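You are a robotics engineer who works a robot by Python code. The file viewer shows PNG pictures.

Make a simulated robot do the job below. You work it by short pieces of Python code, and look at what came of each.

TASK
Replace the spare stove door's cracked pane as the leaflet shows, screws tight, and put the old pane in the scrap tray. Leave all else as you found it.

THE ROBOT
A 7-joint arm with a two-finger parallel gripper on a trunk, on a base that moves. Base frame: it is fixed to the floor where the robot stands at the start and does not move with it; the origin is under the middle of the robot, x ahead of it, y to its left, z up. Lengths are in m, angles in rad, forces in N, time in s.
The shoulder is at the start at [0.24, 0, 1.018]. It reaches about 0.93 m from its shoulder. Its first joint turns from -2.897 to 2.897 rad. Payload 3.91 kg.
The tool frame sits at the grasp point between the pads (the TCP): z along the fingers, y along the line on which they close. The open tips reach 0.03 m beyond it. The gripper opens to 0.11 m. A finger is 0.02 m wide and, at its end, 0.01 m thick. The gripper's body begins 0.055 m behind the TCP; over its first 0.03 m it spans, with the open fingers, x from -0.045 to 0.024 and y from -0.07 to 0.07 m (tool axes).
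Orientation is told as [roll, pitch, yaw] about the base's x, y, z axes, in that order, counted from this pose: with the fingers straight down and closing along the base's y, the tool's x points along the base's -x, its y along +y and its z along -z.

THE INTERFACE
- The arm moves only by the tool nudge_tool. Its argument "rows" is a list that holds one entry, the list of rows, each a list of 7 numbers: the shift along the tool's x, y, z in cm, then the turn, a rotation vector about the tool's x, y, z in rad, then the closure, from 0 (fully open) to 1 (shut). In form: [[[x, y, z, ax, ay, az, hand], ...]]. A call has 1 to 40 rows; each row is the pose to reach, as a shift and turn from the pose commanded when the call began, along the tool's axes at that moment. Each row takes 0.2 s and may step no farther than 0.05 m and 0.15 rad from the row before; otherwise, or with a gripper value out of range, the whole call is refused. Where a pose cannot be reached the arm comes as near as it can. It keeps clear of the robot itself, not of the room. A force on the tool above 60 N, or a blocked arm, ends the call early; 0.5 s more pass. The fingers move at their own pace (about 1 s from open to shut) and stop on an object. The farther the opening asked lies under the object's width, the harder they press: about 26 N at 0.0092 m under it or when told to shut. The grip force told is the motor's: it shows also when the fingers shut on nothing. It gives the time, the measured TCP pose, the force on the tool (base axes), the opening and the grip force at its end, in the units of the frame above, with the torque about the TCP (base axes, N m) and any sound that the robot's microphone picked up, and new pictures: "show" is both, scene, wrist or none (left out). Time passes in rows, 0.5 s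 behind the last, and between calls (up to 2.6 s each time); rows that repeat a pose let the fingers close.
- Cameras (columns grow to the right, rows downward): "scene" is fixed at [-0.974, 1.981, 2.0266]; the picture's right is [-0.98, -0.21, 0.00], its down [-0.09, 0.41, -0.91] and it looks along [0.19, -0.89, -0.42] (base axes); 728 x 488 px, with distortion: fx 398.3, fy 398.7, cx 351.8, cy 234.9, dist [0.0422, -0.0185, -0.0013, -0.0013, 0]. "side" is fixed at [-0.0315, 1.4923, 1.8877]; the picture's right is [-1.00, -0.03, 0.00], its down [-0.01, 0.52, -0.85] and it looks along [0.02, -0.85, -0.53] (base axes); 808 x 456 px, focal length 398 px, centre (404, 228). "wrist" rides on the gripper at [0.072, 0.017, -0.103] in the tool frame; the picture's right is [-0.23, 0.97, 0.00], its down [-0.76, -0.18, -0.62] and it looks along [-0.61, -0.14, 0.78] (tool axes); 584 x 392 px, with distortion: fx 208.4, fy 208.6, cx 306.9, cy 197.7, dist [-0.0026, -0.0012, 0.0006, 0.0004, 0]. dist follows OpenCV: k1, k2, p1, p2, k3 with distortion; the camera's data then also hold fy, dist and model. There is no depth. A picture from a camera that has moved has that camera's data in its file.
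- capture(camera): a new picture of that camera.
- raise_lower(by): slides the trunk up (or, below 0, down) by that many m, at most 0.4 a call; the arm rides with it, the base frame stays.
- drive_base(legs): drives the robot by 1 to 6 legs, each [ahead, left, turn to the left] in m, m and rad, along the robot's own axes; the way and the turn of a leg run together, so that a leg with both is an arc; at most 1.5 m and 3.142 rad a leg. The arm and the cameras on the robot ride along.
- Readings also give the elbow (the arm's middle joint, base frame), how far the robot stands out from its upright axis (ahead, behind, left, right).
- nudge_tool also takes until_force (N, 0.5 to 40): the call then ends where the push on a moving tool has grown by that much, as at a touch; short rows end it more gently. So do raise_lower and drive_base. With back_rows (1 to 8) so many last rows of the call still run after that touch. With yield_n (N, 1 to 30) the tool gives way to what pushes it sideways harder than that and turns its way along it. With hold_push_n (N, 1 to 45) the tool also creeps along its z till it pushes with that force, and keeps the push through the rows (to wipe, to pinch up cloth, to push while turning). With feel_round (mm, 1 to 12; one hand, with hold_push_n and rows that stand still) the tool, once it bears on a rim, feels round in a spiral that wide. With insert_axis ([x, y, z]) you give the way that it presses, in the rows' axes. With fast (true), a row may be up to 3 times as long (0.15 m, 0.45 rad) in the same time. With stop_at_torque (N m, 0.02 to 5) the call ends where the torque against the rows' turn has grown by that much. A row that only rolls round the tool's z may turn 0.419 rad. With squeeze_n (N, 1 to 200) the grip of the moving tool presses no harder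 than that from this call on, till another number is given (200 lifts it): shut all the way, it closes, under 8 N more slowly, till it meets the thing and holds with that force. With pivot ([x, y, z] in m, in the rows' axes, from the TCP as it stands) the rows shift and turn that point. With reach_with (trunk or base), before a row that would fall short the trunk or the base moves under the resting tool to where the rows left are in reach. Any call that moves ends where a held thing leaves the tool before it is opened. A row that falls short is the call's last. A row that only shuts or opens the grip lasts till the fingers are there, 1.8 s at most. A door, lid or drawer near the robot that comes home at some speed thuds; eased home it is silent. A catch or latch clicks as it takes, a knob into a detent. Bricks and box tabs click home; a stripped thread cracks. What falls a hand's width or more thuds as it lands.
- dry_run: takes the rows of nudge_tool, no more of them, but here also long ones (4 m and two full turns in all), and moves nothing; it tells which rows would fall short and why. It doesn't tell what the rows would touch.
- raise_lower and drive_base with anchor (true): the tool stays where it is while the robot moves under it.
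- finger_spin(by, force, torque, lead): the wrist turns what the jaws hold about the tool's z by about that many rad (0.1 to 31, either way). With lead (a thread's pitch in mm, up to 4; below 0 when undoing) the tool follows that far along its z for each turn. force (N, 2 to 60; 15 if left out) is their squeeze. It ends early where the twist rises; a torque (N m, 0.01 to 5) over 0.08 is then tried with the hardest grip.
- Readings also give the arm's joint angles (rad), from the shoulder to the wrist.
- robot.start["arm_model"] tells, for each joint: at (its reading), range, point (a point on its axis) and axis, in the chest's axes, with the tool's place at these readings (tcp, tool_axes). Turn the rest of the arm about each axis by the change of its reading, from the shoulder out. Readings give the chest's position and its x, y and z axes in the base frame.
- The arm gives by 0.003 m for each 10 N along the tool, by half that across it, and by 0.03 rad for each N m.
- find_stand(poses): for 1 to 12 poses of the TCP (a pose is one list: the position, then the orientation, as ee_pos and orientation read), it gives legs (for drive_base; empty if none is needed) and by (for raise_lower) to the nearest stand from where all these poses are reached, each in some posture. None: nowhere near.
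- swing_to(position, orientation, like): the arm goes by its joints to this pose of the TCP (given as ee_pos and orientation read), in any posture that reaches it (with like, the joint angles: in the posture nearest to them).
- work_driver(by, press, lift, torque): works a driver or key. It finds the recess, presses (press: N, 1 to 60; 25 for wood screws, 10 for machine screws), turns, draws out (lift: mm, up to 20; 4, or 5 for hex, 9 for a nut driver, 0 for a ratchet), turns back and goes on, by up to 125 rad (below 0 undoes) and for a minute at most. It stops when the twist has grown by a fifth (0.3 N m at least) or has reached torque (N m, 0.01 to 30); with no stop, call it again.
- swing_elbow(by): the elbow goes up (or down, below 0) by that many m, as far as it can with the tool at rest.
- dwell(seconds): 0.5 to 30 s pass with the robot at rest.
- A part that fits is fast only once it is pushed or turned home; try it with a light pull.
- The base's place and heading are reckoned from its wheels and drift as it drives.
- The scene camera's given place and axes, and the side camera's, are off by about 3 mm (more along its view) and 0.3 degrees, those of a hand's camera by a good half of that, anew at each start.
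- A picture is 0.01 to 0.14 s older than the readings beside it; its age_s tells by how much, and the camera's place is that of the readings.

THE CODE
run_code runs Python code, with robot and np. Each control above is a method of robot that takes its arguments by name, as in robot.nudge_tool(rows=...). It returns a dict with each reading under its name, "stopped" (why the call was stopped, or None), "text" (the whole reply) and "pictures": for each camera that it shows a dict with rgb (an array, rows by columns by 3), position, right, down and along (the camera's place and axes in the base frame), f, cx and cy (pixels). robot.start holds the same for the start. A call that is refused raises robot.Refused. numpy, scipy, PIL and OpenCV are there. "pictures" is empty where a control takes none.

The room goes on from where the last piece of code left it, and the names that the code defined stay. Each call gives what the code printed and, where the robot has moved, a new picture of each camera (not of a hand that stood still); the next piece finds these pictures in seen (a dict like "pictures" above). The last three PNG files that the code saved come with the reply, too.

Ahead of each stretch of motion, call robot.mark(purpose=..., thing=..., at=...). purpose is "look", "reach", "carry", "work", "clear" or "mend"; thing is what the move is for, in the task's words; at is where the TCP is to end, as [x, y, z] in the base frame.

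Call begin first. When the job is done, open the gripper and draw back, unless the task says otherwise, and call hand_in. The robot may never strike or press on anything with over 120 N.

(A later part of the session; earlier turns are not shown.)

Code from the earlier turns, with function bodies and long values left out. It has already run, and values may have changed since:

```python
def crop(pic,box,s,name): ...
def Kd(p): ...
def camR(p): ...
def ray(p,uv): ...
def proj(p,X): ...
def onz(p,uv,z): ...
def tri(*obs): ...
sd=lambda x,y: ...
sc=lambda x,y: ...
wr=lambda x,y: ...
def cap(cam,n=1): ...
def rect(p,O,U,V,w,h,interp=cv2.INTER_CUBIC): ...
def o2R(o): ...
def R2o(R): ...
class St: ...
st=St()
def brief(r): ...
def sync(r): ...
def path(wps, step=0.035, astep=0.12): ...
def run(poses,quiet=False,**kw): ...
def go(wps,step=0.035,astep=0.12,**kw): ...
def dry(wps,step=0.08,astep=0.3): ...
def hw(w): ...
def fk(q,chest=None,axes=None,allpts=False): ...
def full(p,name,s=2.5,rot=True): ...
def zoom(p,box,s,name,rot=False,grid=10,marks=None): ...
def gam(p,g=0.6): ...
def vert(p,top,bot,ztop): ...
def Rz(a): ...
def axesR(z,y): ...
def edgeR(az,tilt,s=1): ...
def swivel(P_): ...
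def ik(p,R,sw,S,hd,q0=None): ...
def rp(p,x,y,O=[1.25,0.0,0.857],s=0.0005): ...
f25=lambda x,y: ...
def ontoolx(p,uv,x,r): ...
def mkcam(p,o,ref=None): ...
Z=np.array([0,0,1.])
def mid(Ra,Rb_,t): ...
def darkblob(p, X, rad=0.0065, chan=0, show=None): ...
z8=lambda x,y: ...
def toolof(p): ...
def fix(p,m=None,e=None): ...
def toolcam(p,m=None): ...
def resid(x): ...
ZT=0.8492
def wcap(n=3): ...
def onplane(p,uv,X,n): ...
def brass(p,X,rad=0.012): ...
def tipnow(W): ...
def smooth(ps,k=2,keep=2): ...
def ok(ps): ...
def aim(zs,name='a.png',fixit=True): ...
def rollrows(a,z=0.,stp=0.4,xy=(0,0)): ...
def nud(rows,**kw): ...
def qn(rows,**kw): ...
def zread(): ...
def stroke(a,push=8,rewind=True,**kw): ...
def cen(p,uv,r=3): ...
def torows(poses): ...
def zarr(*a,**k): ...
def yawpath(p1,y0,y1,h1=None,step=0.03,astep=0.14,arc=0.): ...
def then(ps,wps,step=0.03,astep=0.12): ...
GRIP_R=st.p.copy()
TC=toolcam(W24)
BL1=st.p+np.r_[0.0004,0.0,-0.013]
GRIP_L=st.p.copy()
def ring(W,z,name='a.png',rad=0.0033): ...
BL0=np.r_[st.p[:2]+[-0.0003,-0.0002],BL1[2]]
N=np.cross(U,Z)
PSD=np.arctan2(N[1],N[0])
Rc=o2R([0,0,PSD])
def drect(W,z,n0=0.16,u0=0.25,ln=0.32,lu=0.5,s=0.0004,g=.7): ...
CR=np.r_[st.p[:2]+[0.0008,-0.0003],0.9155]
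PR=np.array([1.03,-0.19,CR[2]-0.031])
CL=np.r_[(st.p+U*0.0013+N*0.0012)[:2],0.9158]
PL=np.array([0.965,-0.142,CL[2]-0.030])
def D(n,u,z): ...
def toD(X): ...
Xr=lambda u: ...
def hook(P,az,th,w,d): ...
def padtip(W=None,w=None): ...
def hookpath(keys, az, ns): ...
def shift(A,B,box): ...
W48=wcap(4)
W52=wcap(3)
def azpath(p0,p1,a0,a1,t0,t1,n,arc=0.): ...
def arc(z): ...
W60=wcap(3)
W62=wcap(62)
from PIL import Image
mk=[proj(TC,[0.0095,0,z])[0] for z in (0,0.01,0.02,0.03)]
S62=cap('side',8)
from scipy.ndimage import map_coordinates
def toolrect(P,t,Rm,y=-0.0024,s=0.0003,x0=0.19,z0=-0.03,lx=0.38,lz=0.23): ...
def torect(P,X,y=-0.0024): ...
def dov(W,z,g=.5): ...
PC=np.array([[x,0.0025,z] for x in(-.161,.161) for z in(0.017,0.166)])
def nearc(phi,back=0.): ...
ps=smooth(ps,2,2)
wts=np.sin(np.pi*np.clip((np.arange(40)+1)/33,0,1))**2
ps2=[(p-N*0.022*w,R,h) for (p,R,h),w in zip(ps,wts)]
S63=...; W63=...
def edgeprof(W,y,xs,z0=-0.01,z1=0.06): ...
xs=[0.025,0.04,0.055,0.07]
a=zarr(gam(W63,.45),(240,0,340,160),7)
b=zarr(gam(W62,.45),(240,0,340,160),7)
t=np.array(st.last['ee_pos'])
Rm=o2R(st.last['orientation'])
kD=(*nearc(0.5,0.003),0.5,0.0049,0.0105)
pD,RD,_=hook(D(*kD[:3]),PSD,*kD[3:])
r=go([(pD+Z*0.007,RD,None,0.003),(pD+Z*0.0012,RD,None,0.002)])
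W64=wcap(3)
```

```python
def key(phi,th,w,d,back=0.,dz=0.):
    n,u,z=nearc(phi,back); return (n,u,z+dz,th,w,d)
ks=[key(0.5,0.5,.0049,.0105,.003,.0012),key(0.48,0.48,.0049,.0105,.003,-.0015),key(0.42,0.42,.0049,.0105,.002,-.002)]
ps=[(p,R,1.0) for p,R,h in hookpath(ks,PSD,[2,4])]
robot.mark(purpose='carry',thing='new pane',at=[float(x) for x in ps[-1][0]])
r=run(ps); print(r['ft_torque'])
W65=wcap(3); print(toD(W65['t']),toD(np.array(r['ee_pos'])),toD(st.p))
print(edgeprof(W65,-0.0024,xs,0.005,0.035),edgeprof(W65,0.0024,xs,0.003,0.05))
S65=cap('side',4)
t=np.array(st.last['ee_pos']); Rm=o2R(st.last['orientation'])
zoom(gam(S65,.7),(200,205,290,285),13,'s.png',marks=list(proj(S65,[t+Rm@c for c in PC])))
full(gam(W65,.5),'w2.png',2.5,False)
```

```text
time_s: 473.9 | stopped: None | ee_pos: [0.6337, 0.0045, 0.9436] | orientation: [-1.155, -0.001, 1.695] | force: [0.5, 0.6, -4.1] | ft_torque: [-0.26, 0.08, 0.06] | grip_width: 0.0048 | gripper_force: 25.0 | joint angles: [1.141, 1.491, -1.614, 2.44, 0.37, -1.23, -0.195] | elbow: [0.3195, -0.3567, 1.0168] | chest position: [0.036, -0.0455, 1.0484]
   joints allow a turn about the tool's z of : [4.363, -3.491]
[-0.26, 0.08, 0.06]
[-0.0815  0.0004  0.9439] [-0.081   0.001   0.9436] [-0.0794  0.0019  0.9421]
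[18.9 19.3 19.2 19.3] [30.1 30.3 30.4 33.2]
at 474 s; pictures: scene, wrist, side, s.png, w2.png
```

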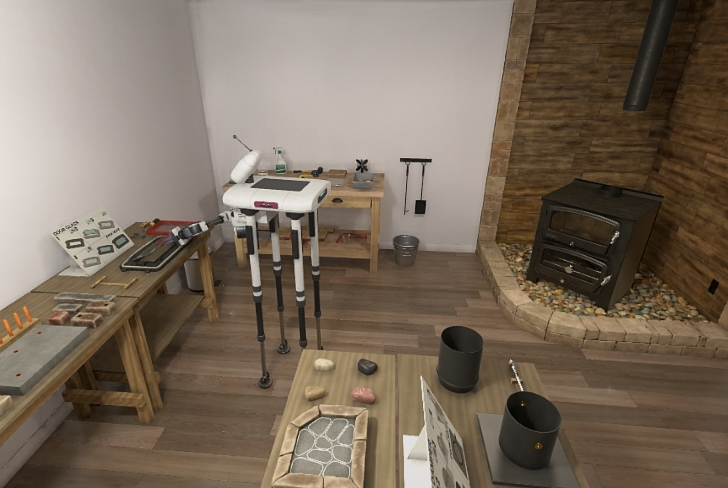

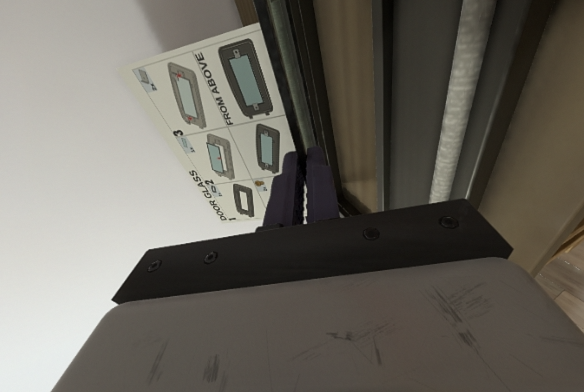

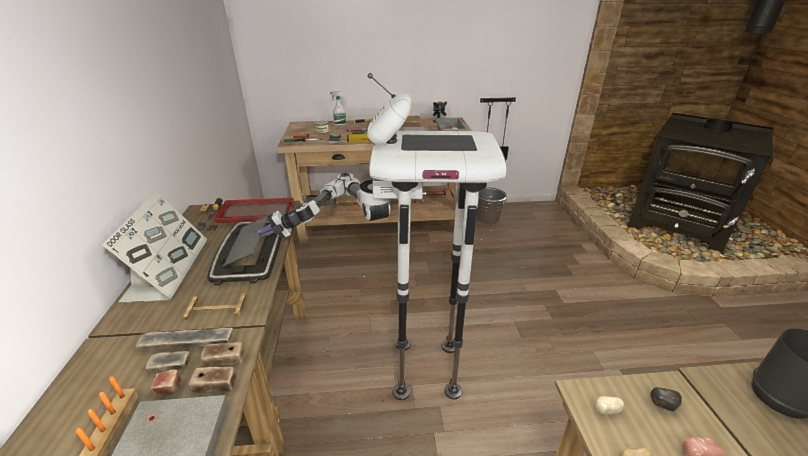

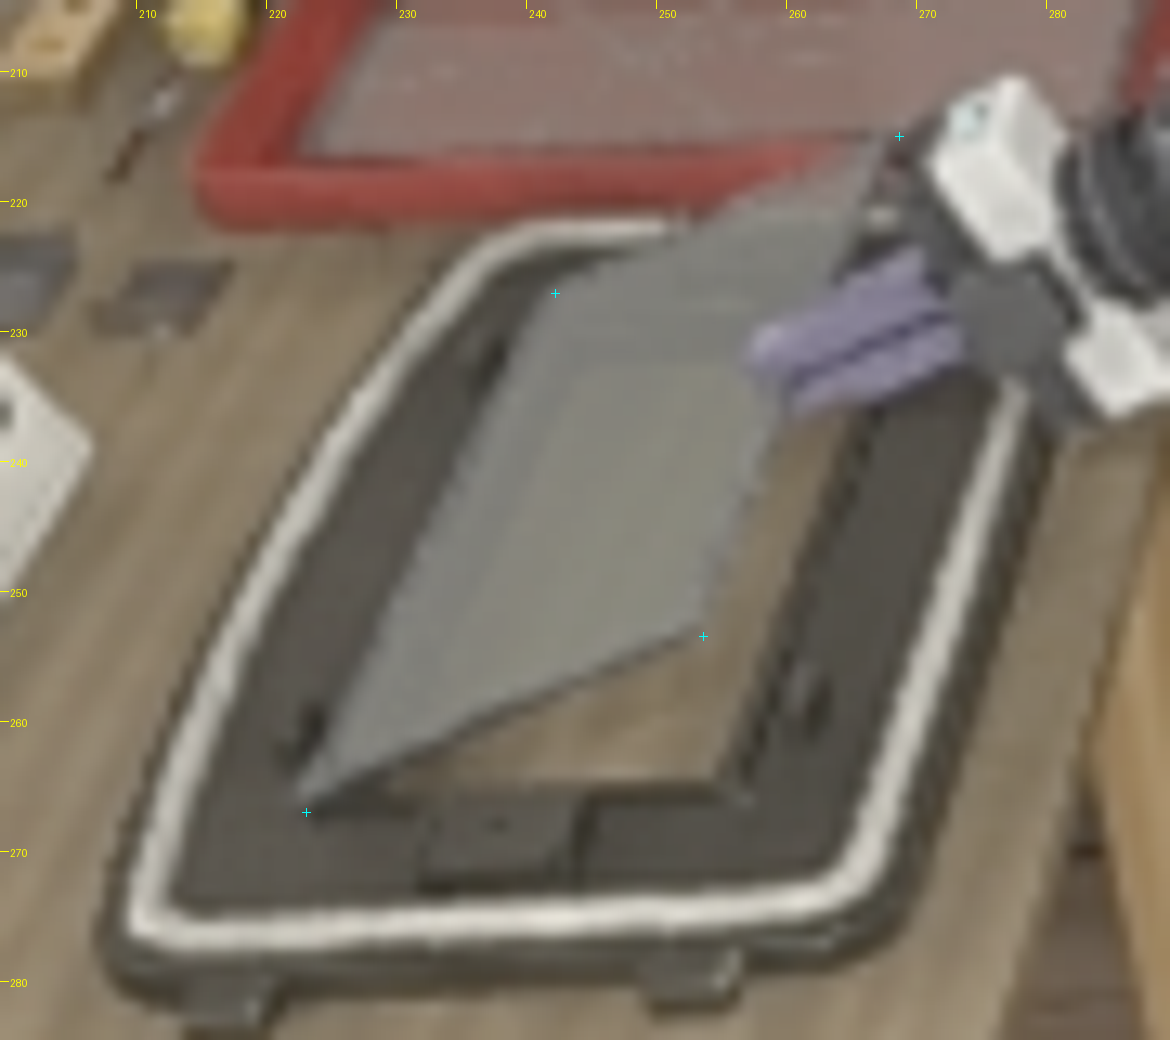

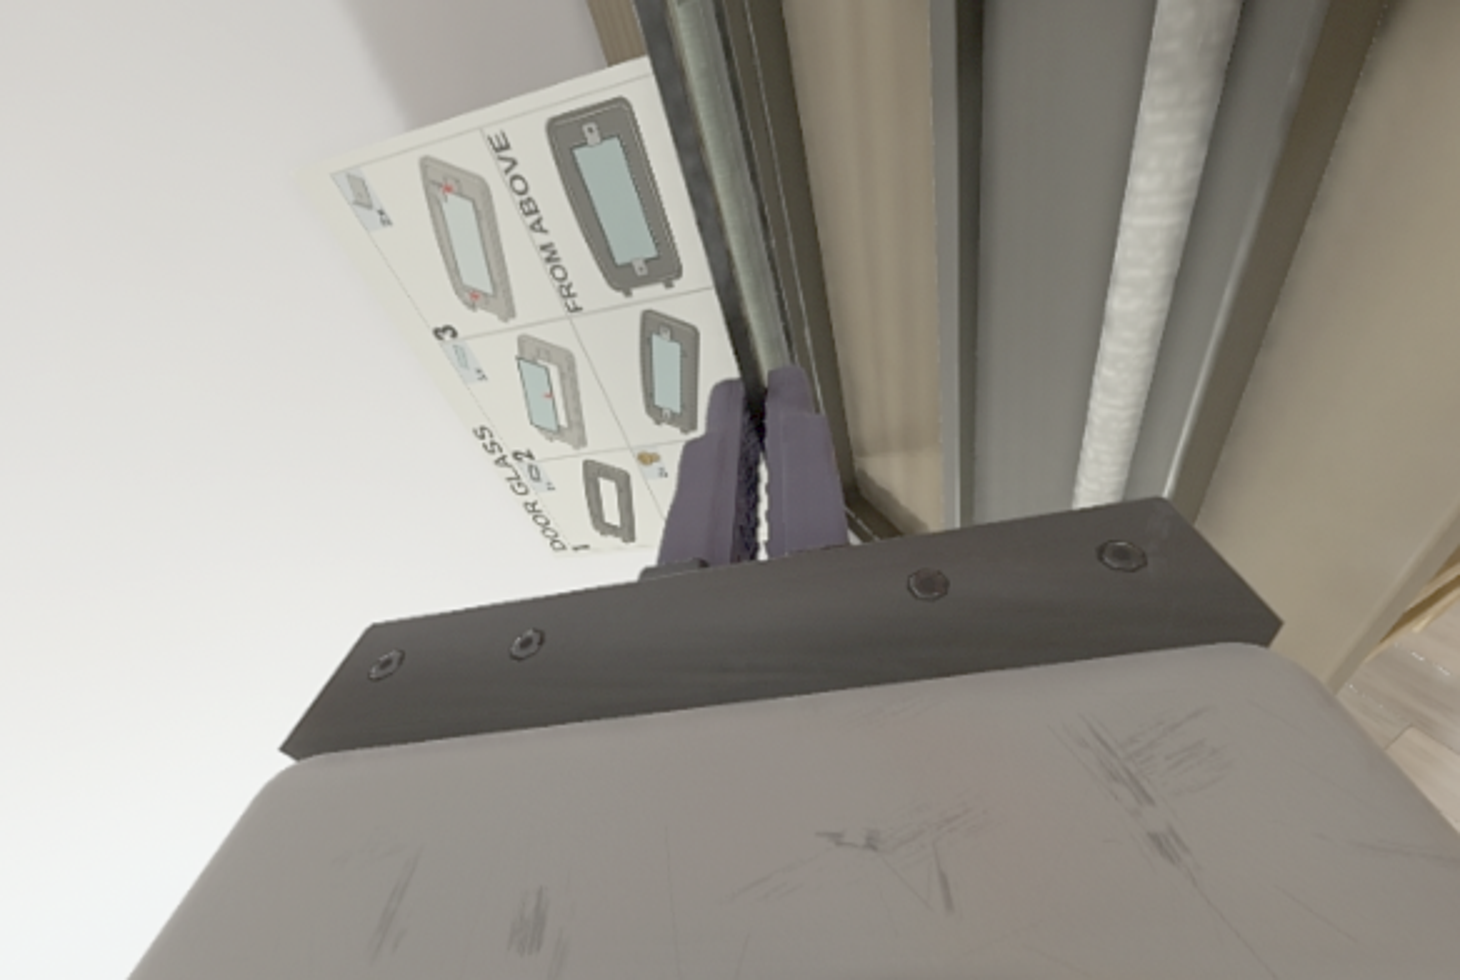

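```python
Pn=toD(st.p+st.R@[0,0.0065,0.0195]); print(Pn)
ks=[(*Pn,0.42,.013,.0105),key(0.34,0.47,.02,.018),key(0.25,0.66,.035,.018),key(0.125,0.88,.05,.015)]
ps=[(st.p,st.R,hw(0.013))]+hookpath(ks,PSD,[4,5,6])
print(np.round([toD(p) for p,R,h in ps],4))
if ok(ps):
    robot.mark(purpose='carry',thing='new pane',at=[float(x) for x in ps[-1][0]])
    r=run(ps); print(r['ft_torque'])
    W66=wcap(3); print(toD(W66['t']),toD(np.array(r['ee_pos'])),toD(st.p),padtip(W66))
    S66=cap('side',4)
    zoom(gam(S66,.7),(200,205,290,285),13,'s.png')
    full(gam(W66,.5),'w2.png',2.5,False)
```

```text
[-0.0642  0.0019  0.9282]
[[-0.0794  0.0019  0.9421]
 [-0.0773  0.0019  0.9409]
 [-0.0751  0.0019  0.9396]
 [-0.073   0.0019  0.9383]
 [-0.0708  0.0019  0.9369]
 [-0.0702  0.0019  0.936 ]
 [-0.0695  0.0019  0.9351]
 [-0.0687  0.0019  0.934 ]
 [-0.0678  0.0019  0.9329]
 [-0.0668  0.0019  0.9317]
 [-0.0661  0.0019  0.93  ]
 [-0.0653  0.0019  0.9283]
 [-0.0644  0.0019  0.9266]
 [-0.0634  0.0019  0.9247]
 [-0.0624  0.0019  0.9228]
 [-0.0612  0.0019  0.9208]]
every row is in reach
time_s: 477.7 | stopped: None | ee_pos: [0.6516, 0.0078, 0.9211] | orientation: [-0.689, -0.002, 1.696] | force: [-4.3, -1.3, -2.3] | ft_torque: [0.01, 0.1, -0.03] | grip_width: 0.0512 | gripper_force: 2.1 | joint angles: [1.016, 1.616, -1.503, 2.197, 1.028, -1.279, -0.421] | elbow: [0.3562, -0.3316, 1.066] | chest position: [0.0358, -0.0455, 1.0487]
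   joints allow a turn about the tool's z of : [4.189, -2.793]
[0.01, 0.1, -0.03]
[-0.0644  0.0007  0.9214] [-0.0629  0.0021  0.9211] [-0.0612  0.0019  0.9208] [-0.0644  0.0015  0.8818]
at 478 s; pictures: scene, wrist, side, s.png, w2.png
```

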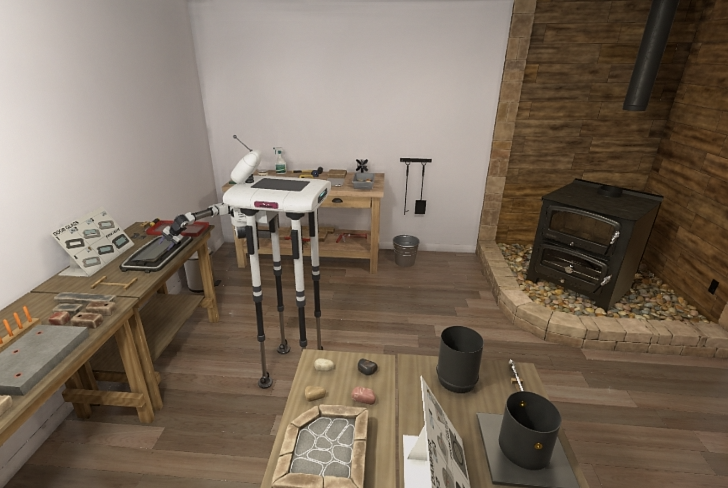

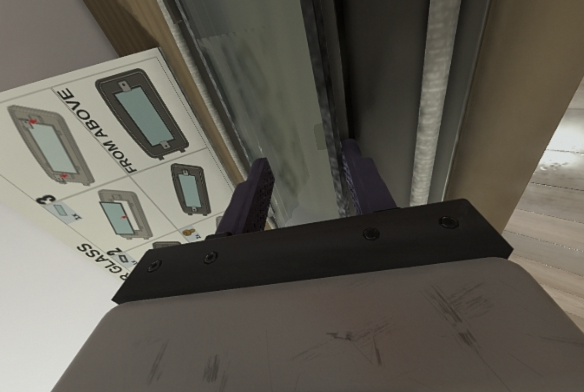

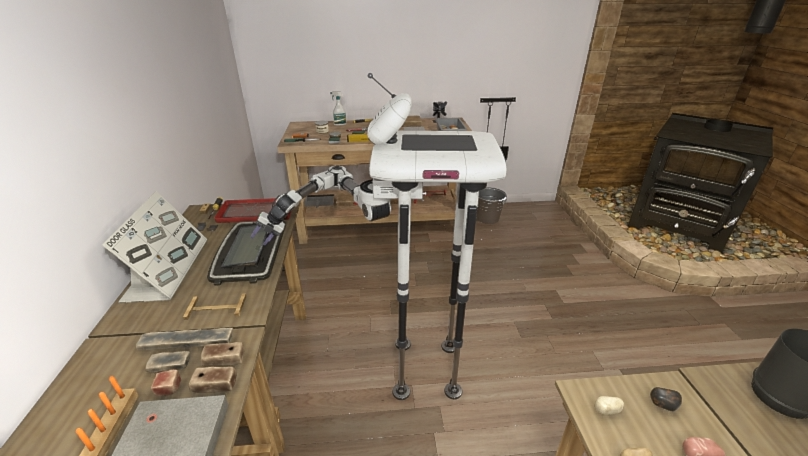

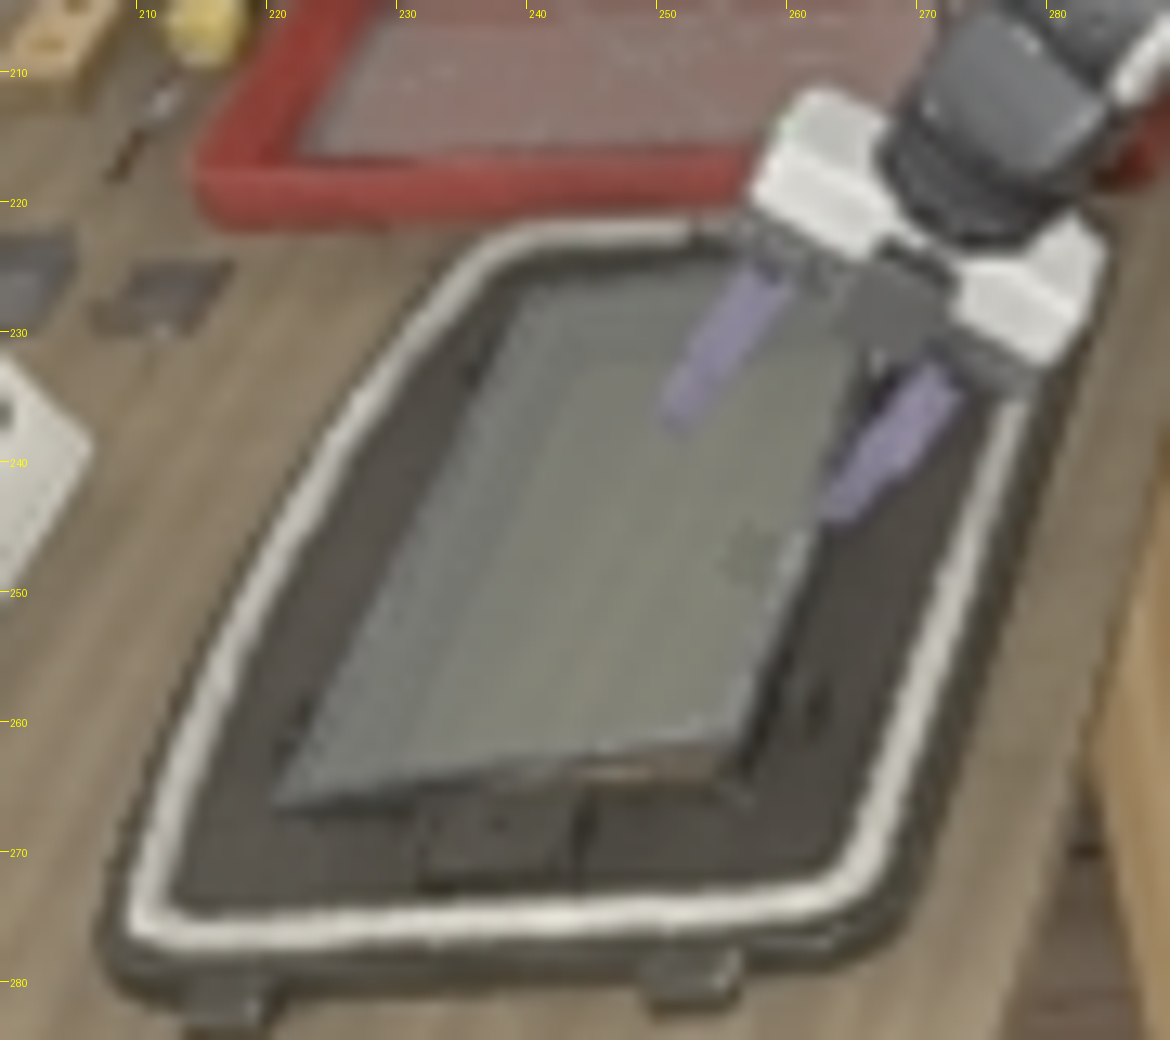

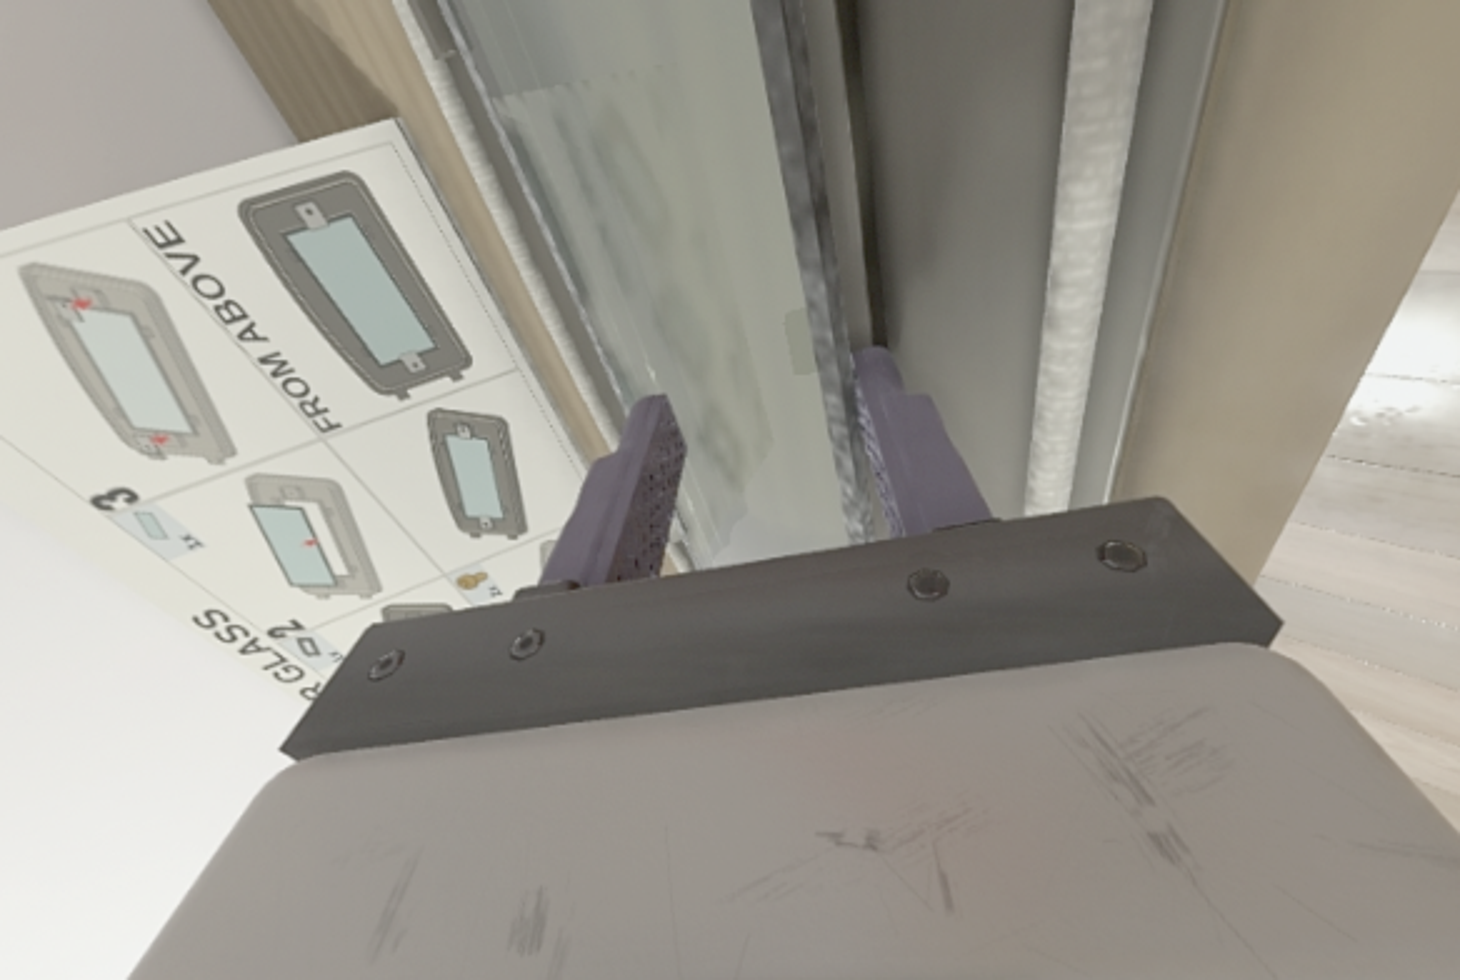

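```python
tp=toD(st.p+st.R@[0,0.025,0.03]); print(tp)
UO=0.0015
ks=[(*tp,0.88,.05,0),(-.0662,UO,.8792,1.0,.05,0),(-.0683,UO,.8768,1.03,.05,0),(-.0688,UO,.8737,1.05,.05,0),(-.0735,UO,.8733,1.05,.05,0),(-.077,UO,.876,1.05,.05,0)]
ps=hookpath(ks,PSD,[4,3,3,4,1])
robot.mark(purpose='carry',thing='new pane',at=[float(x) for x in ps[-1][0]])
r=run(ps); print(r['text'])
W67=wcap(3); print(padtip(W67))
S67=cap('side',6)
zoom(gam(S67,.7),(200,205,290,285),13,'s.png')
full(gam(W67,.5),'w2.png',2.5,False)
Image.fromarray(np.vstack([dov(W67,0.8805),dov(W48,0.8805)])).save('w.png')
```

```text
[-0.0614  0.0019  0.8818]
time_s: 481.4 | stopped: None | ee_pos: [0.6434, 0.0054, 0.9145] | orientation: [-0.522, -0.001, 1.696] | force: [0.2, 0.0, 0.5] | ft_torque: [0.01, -0.02, 0.03] | grip_width: 0.0504 | gripper_force: 0.1 | joint angles: [0.984, 1.648, -1.487, 2.131, 1.223, -1.339, -0.49] | elbow: [0.3632, -0.3253, 1.0756] | chest position: [0.0362, -0.0465, 1.0476]
   joints allow a turn about the tool's z of : [3.84, -2.618]
time_s: 481.4
ee_pos: [0.6434, 0.0054, 0.9145]
orientation: [-0.522, -0.001, 1.696]
force: [0.2, 0.0, 0.5]
ft_torque: [0.01, -0.02, 0.03]
grip_width: 0.0504
gripper_force: 0.1
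joint angles: [0.984, 1.648, -1.487, 2.131, 1.223, -1.339, -0.49]
elbow: [0.3632, -0.3253, 1.0756]
joints allow a turn about the tool's z of: [3.84, -2.618]
trunk travel left (down, up): [-0.563, 0.119]
robot x, y, heading: [-0.1061, -0.0461, 0.006]
stands out: [0.795, 0.34, 0.34, 0.342]
chest position: [0.0362, -0.0465, 1.0476]
chest axes: [[1.0, 0.0064, 0.0], [-0.0064, 1.0, 0.0], [0.0, 0.0, 1.0]]
[-0.078   0.0005  0.8762]
at 481 s; pictures: scene, wrist, side, s.png, w2.png, w.png
```

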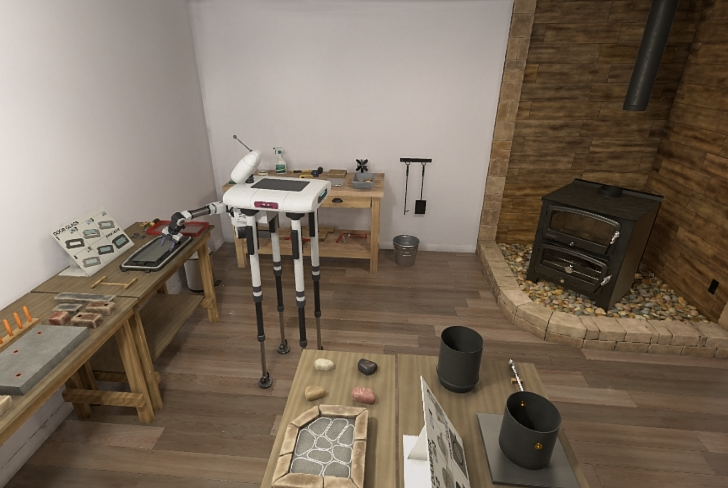

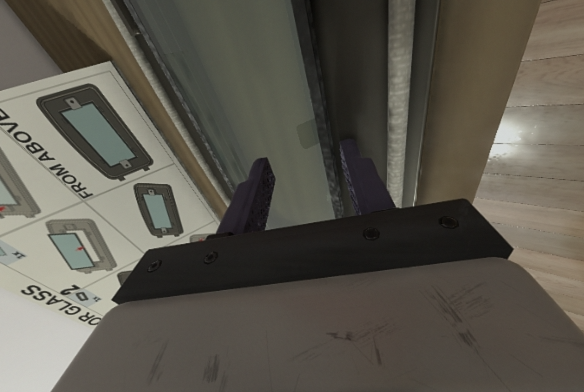

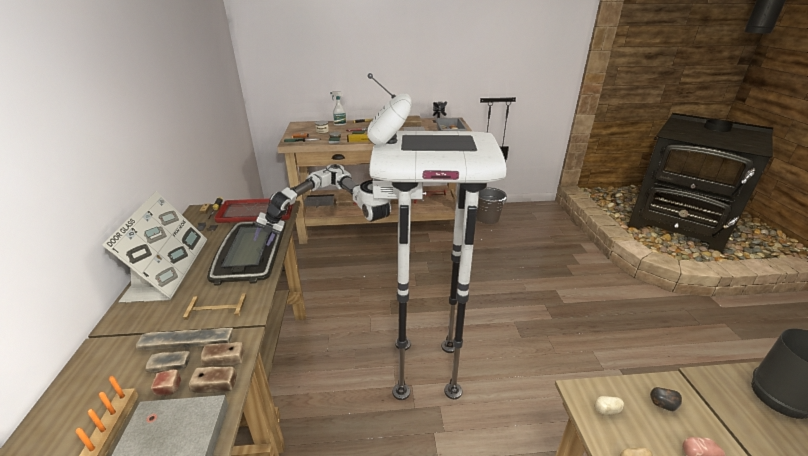

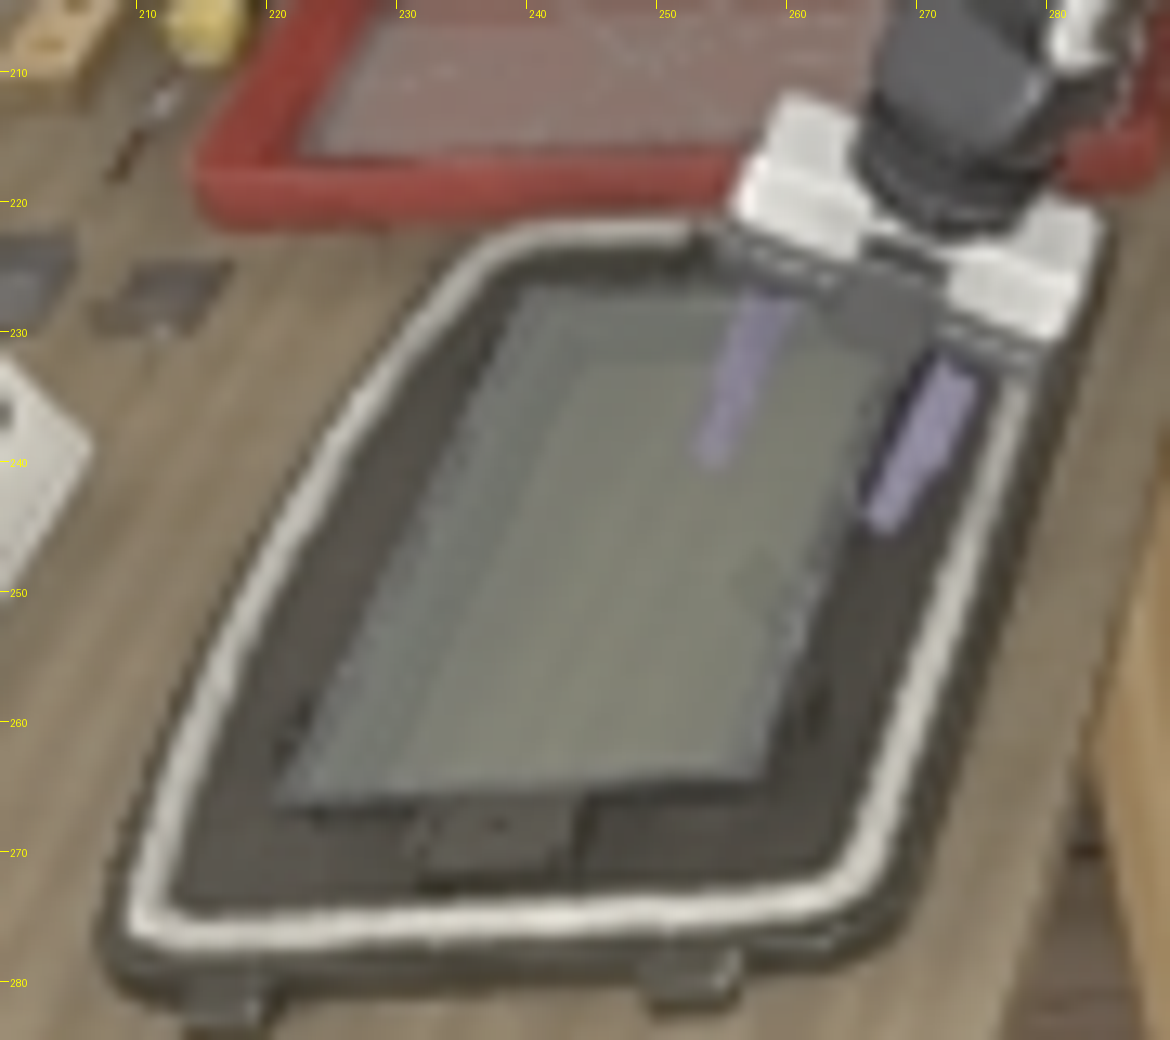

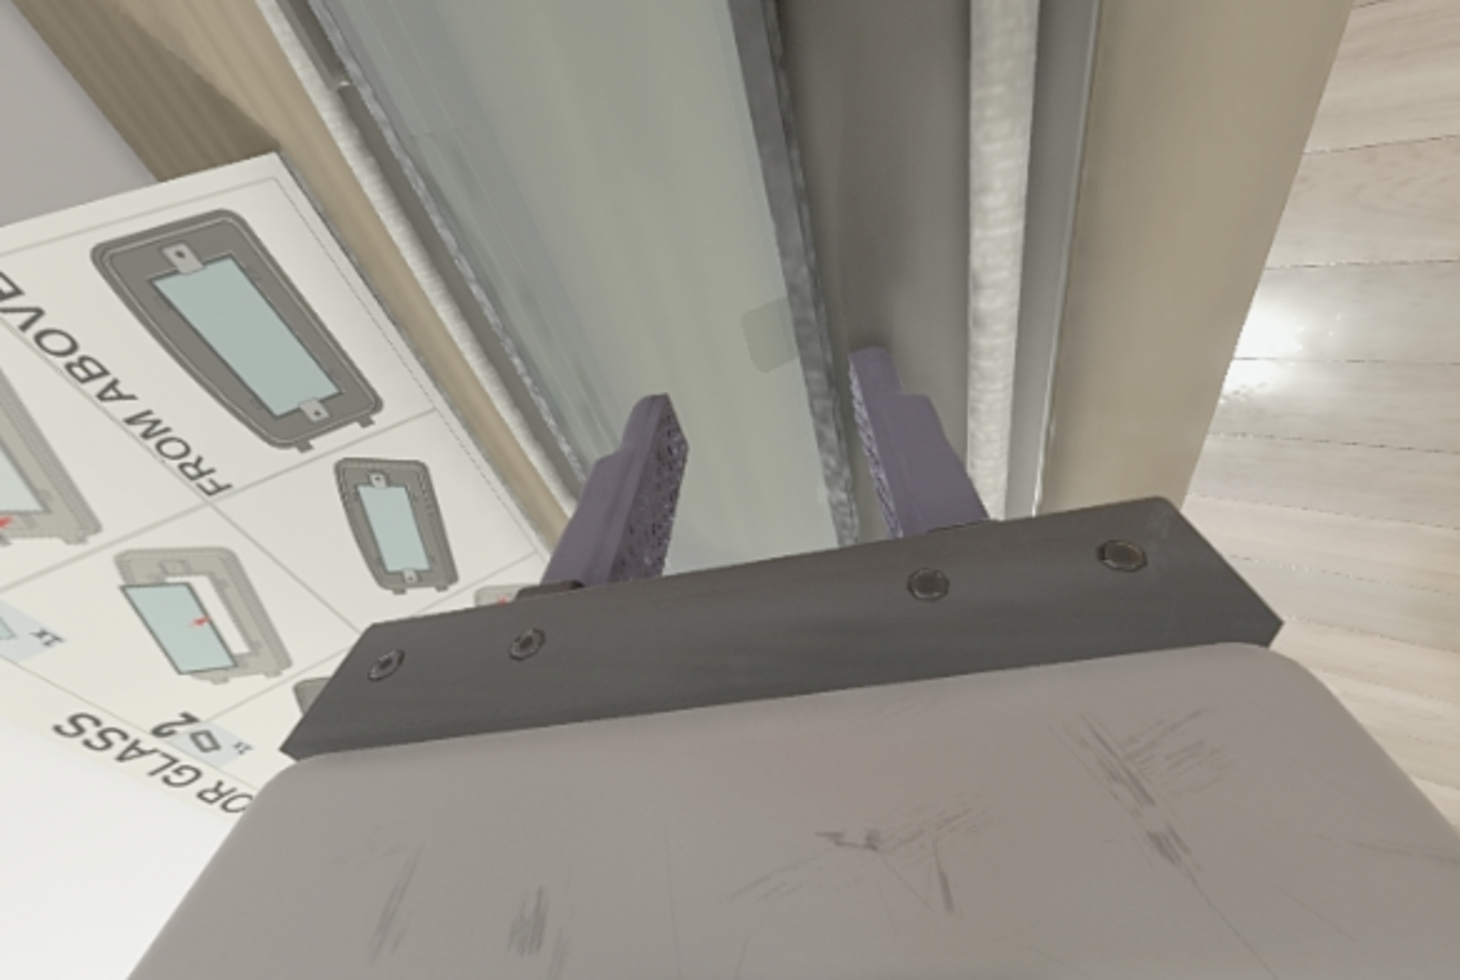

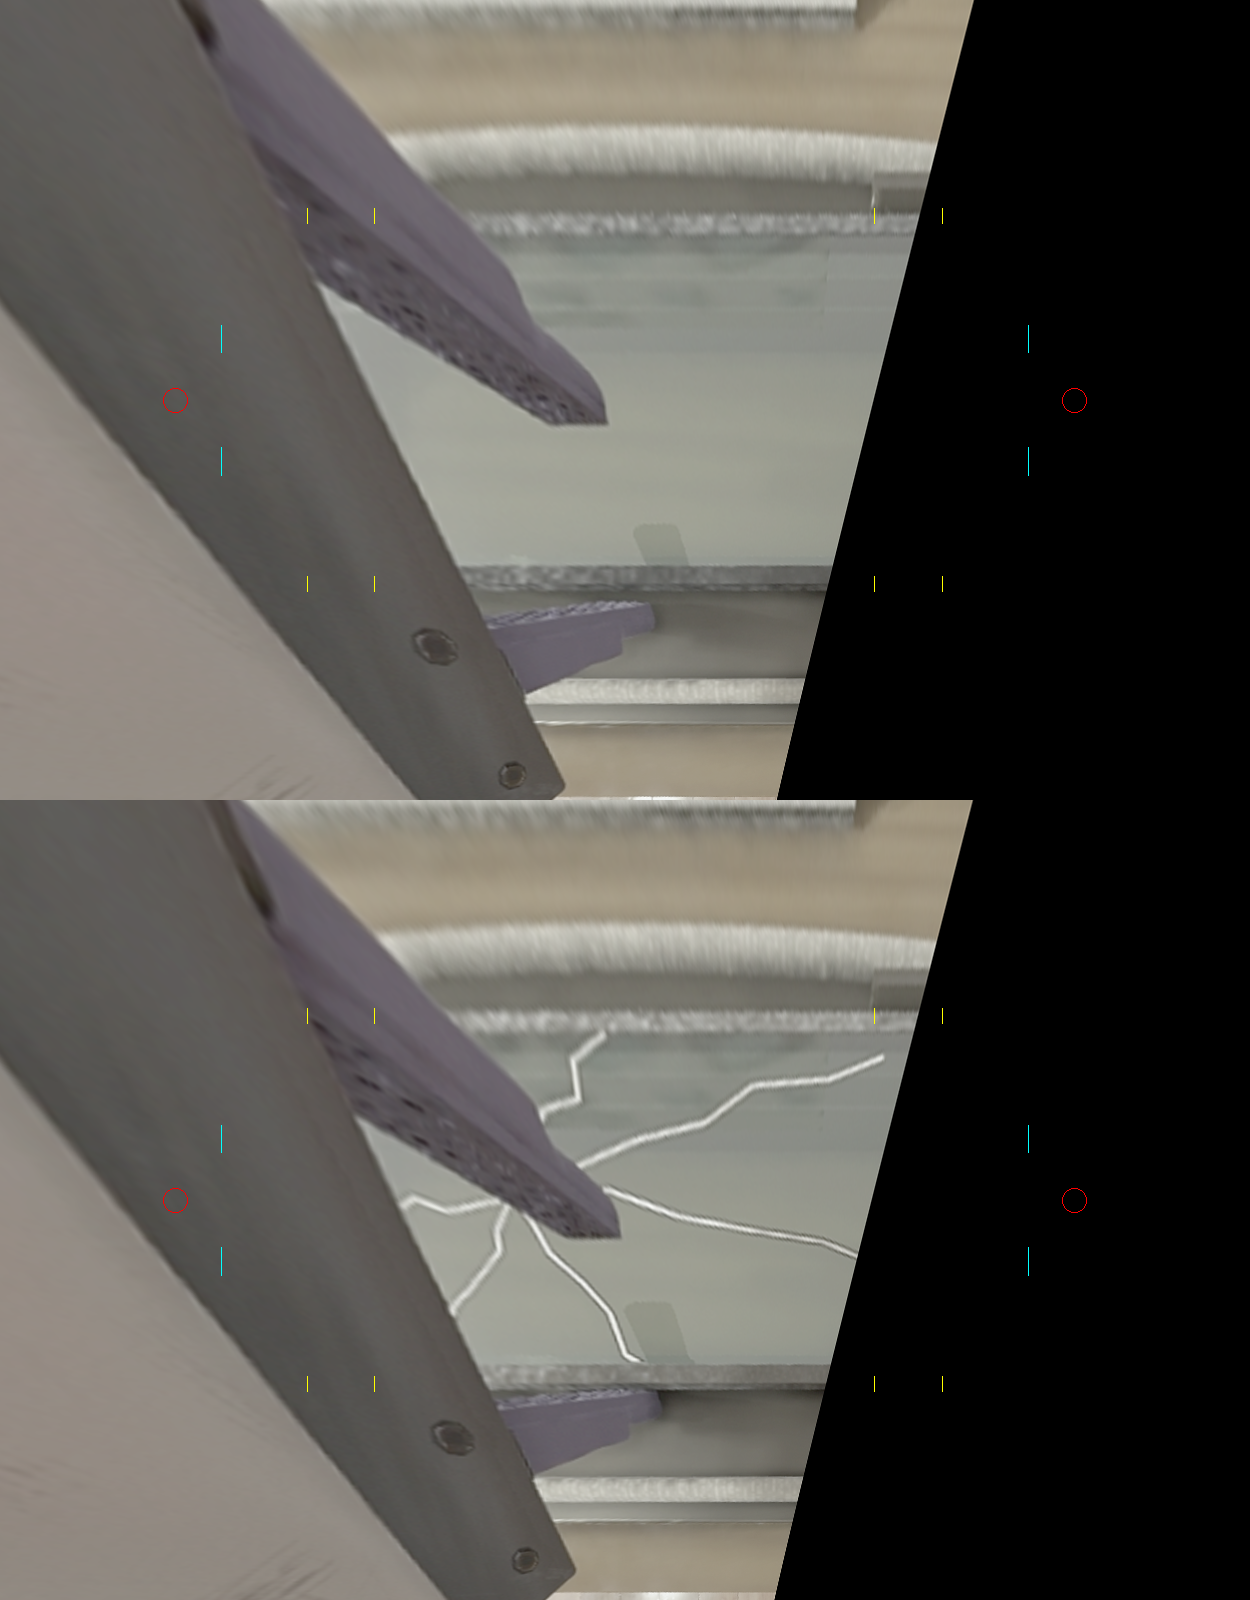

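```python
print(R2o(Rc),CR,CL,PR,PL,GRIP_R,GRIP_L,BL0,BL1)
pe=np.array([0.665,0.04,0.968])
ps=path([(st.p+Z*0.028-N*0.002,None,None,0.014),(pe,Rc,hw(0.018))],0.03,0.135)
ps=smooth(ps,2,1)
if ok(ps):
    robot.mark(purpose='clear',thing='new pane',at=[float(x) for x in pe])
    r=run(ps)
    W68=wcap(3)
    Image.fromarray(dov(W68,0.8805)).save('w.png')
```

```text
[0.     0.     0.1235] [ 0.7392 -0.1814  0.9155] [0.6911 0.2094 0.9158] [ 1.03   -0.19    0.8845] [ 0.965  -0.142   0.8858] [ 0.7369 -0.1641  0.9145] [0.6927 0.193  0.9152] [ 1.0855 -0.3271  0.9011] [ 1.0906 -0.3659  0.9011]
every row is in reach
time_s: 485.3 | stopped: None | ee_pos: [0.6653, 0.0386, 0.9681] | orientation: [0.0, 0.006, 0.121] | force: [-0.1, 0.0, 0.2] | ft_torque: [0.01, -0.01, -0.04] | grip_width: 0.0172 | gripper_force: 0.1 | joint angles: [0.66, 1.705, -1.382, 1.606, 1.719, -1.756, 0.859] | elbow: [0.4403, -0.2358, 1.1051] | chest position: [0.0345, -0.046, 1.0487]
   joints allow a turn about the tool's z of : [2.269, -3.84]
at 485 s; pictures: scene, wrist, side, w.png
```

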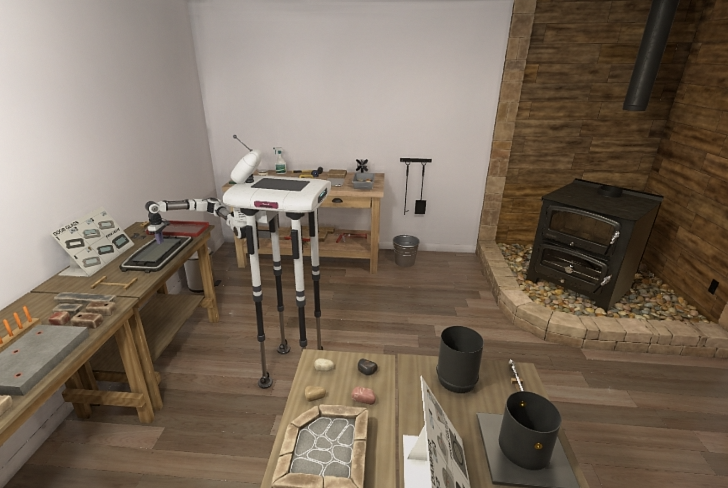

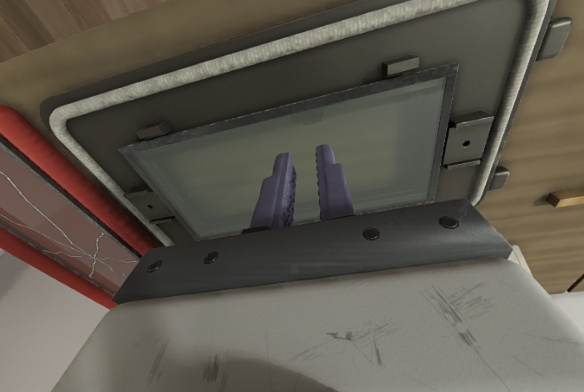

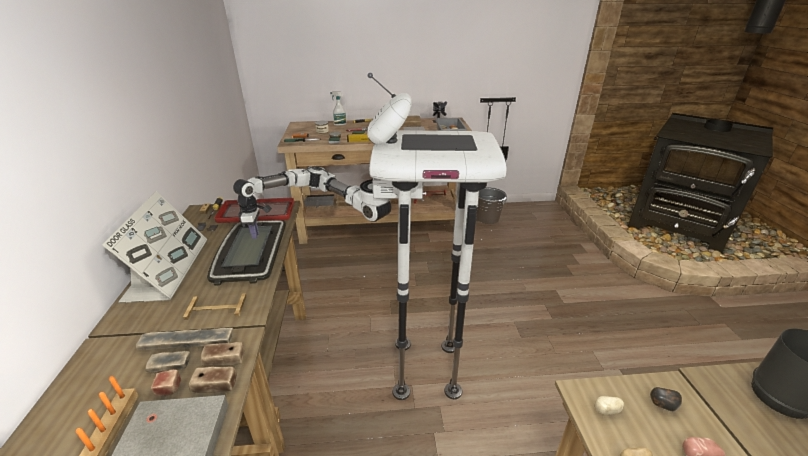

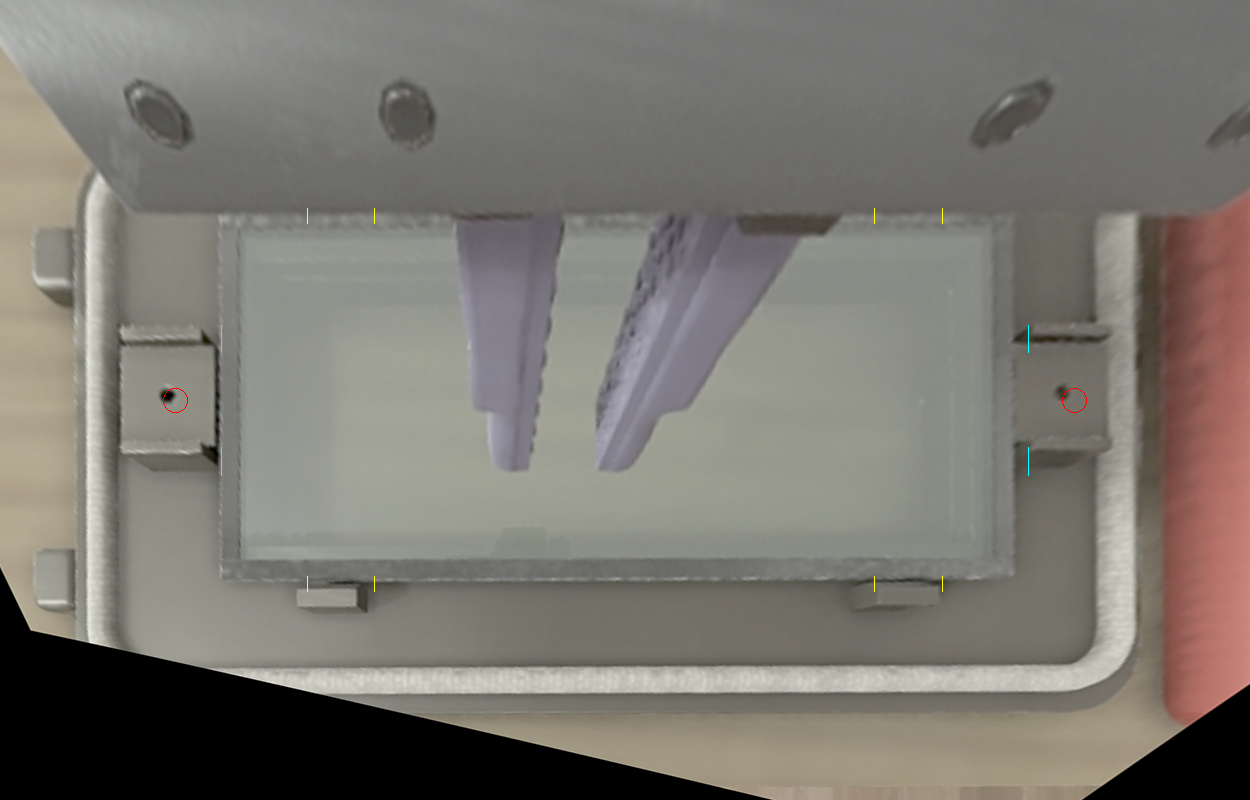

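```python
robot.mark(purpose='reach',thing='clip',at=[1.03,-0.19,0.887])
r=robot.raise_lower(by=0.042); st.last=r; brief(r)
hd=0.0064; dx,dy=0.223+0.1061,-0.402+0.0461
r=robot.drive_base(legs=[[float(dx*np.cos(hd)+dy*np.sin(hd)),float(-dx*np.sin(hd)+dy*np.cos(hd)),0.0]]); st.last=r; sync(r); print(r['text'])
st.h=hw(0.018)
W69=wcap(3); full(gam(W69,.6),'w.png',2.5,True)
for k in range(26,42):
    W=globals()['W%d'%k]
    if 't' in W: print(k,np.round(W['t'],4),np.round(R2o(W['R']),2))
```

```text
time_s: 486.5 | stopped: None | ee_pos: [0.6643, 0.0392, 1.0098] | orientation: [-0.001, 0.005, 0.121] | force: [-1.4, 0.4, -0.4] | ft_torque: [0.04, -0.03, 0.0] | grip_width: 0.0172 | gripper_force: 0.0 | joint angles: [0.661, 1.712, -1.389, 1.607, 1.726, -1.749, 0.857] | elbow: [0.4401, -0.235, 1.1491] | chest position: [0.0369, -0.0459, 1.0907]
time_s: 489.7
ee_pos: [0.994, -0.3202, 1.0102]
orientation: [0.001, 0.005, 0.121]
force: [-0.4, 1.0, -0.7]
ft_torque: [0.05, 0.01, 0.01]
grip_width: 0.0172
gripper_force: 0.1
joint angles: [0.661, 1.712, -1.388, 1.606, 1.726, -1.749, 0.855]
elbow: [0.7688, -0.5941, 1.1475]
trunk travel left (down, up): [-0.605, 0.077]
robot x, y, heading: [0.2264, -0.403, 0.004]
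stands out: [0.821, 0.34, 0.34, 0.34]
chest position: [0.3663, -0.4055, 1.0895]
chest axes: [[1.0, 0.0068, -0.0003], [-0.0068, 1.0, 0.0005], [0.0003, -0.0005, 1.0]]
26 [ 1.0893 -0.367   0.9153] [0.   0.   1.69]
27 [ 1.0902 -0.3691  0.9015] [0.   0.   1.69]
28 [ 1.09   -0.3674  0.926 ] [0.   0.   1.69]
29 [0.691  0.1892 0.9433] [0.   0.   1.69]
30 [0.6921 0.1916 0.9171] [0.   0.   1.69]
31 [0.6922 0.1923 0.9317] [0.   0.   1.69]
32 [ 1.0844 -0.3272  0.9185] [0.   0.   1.69]
33 [ 1.0846 -0.3274  0.9277] [0.   0.   1.69]
34 [ 0.7381 -0.1815  0.9466] [-0.    0.    0.12]
35 [ 0.7383 -0.1812  0.9162] [-0.    0.01  0.12]
36 [ 0.7381 -0.1818  0.9431] [-0.    0.    0.12]
37 [ 1.0302 -0.1906  0.9162] [-0.    0.    0.12]
38 [0.6888 0.2084 0.9455] [0.   0.   0.12]
39 [0.6907 0.2088 0.9166] [ 0.   -0.    0.12]
40 [0.6902 0.2088 0.944 ] [0.   0.   0.12]
41 [ 0.9643 -0.1426  0.9164] [ 0.   -0.    0.12]
at 490 s; pictures: scene, wrist, side, w.png
```

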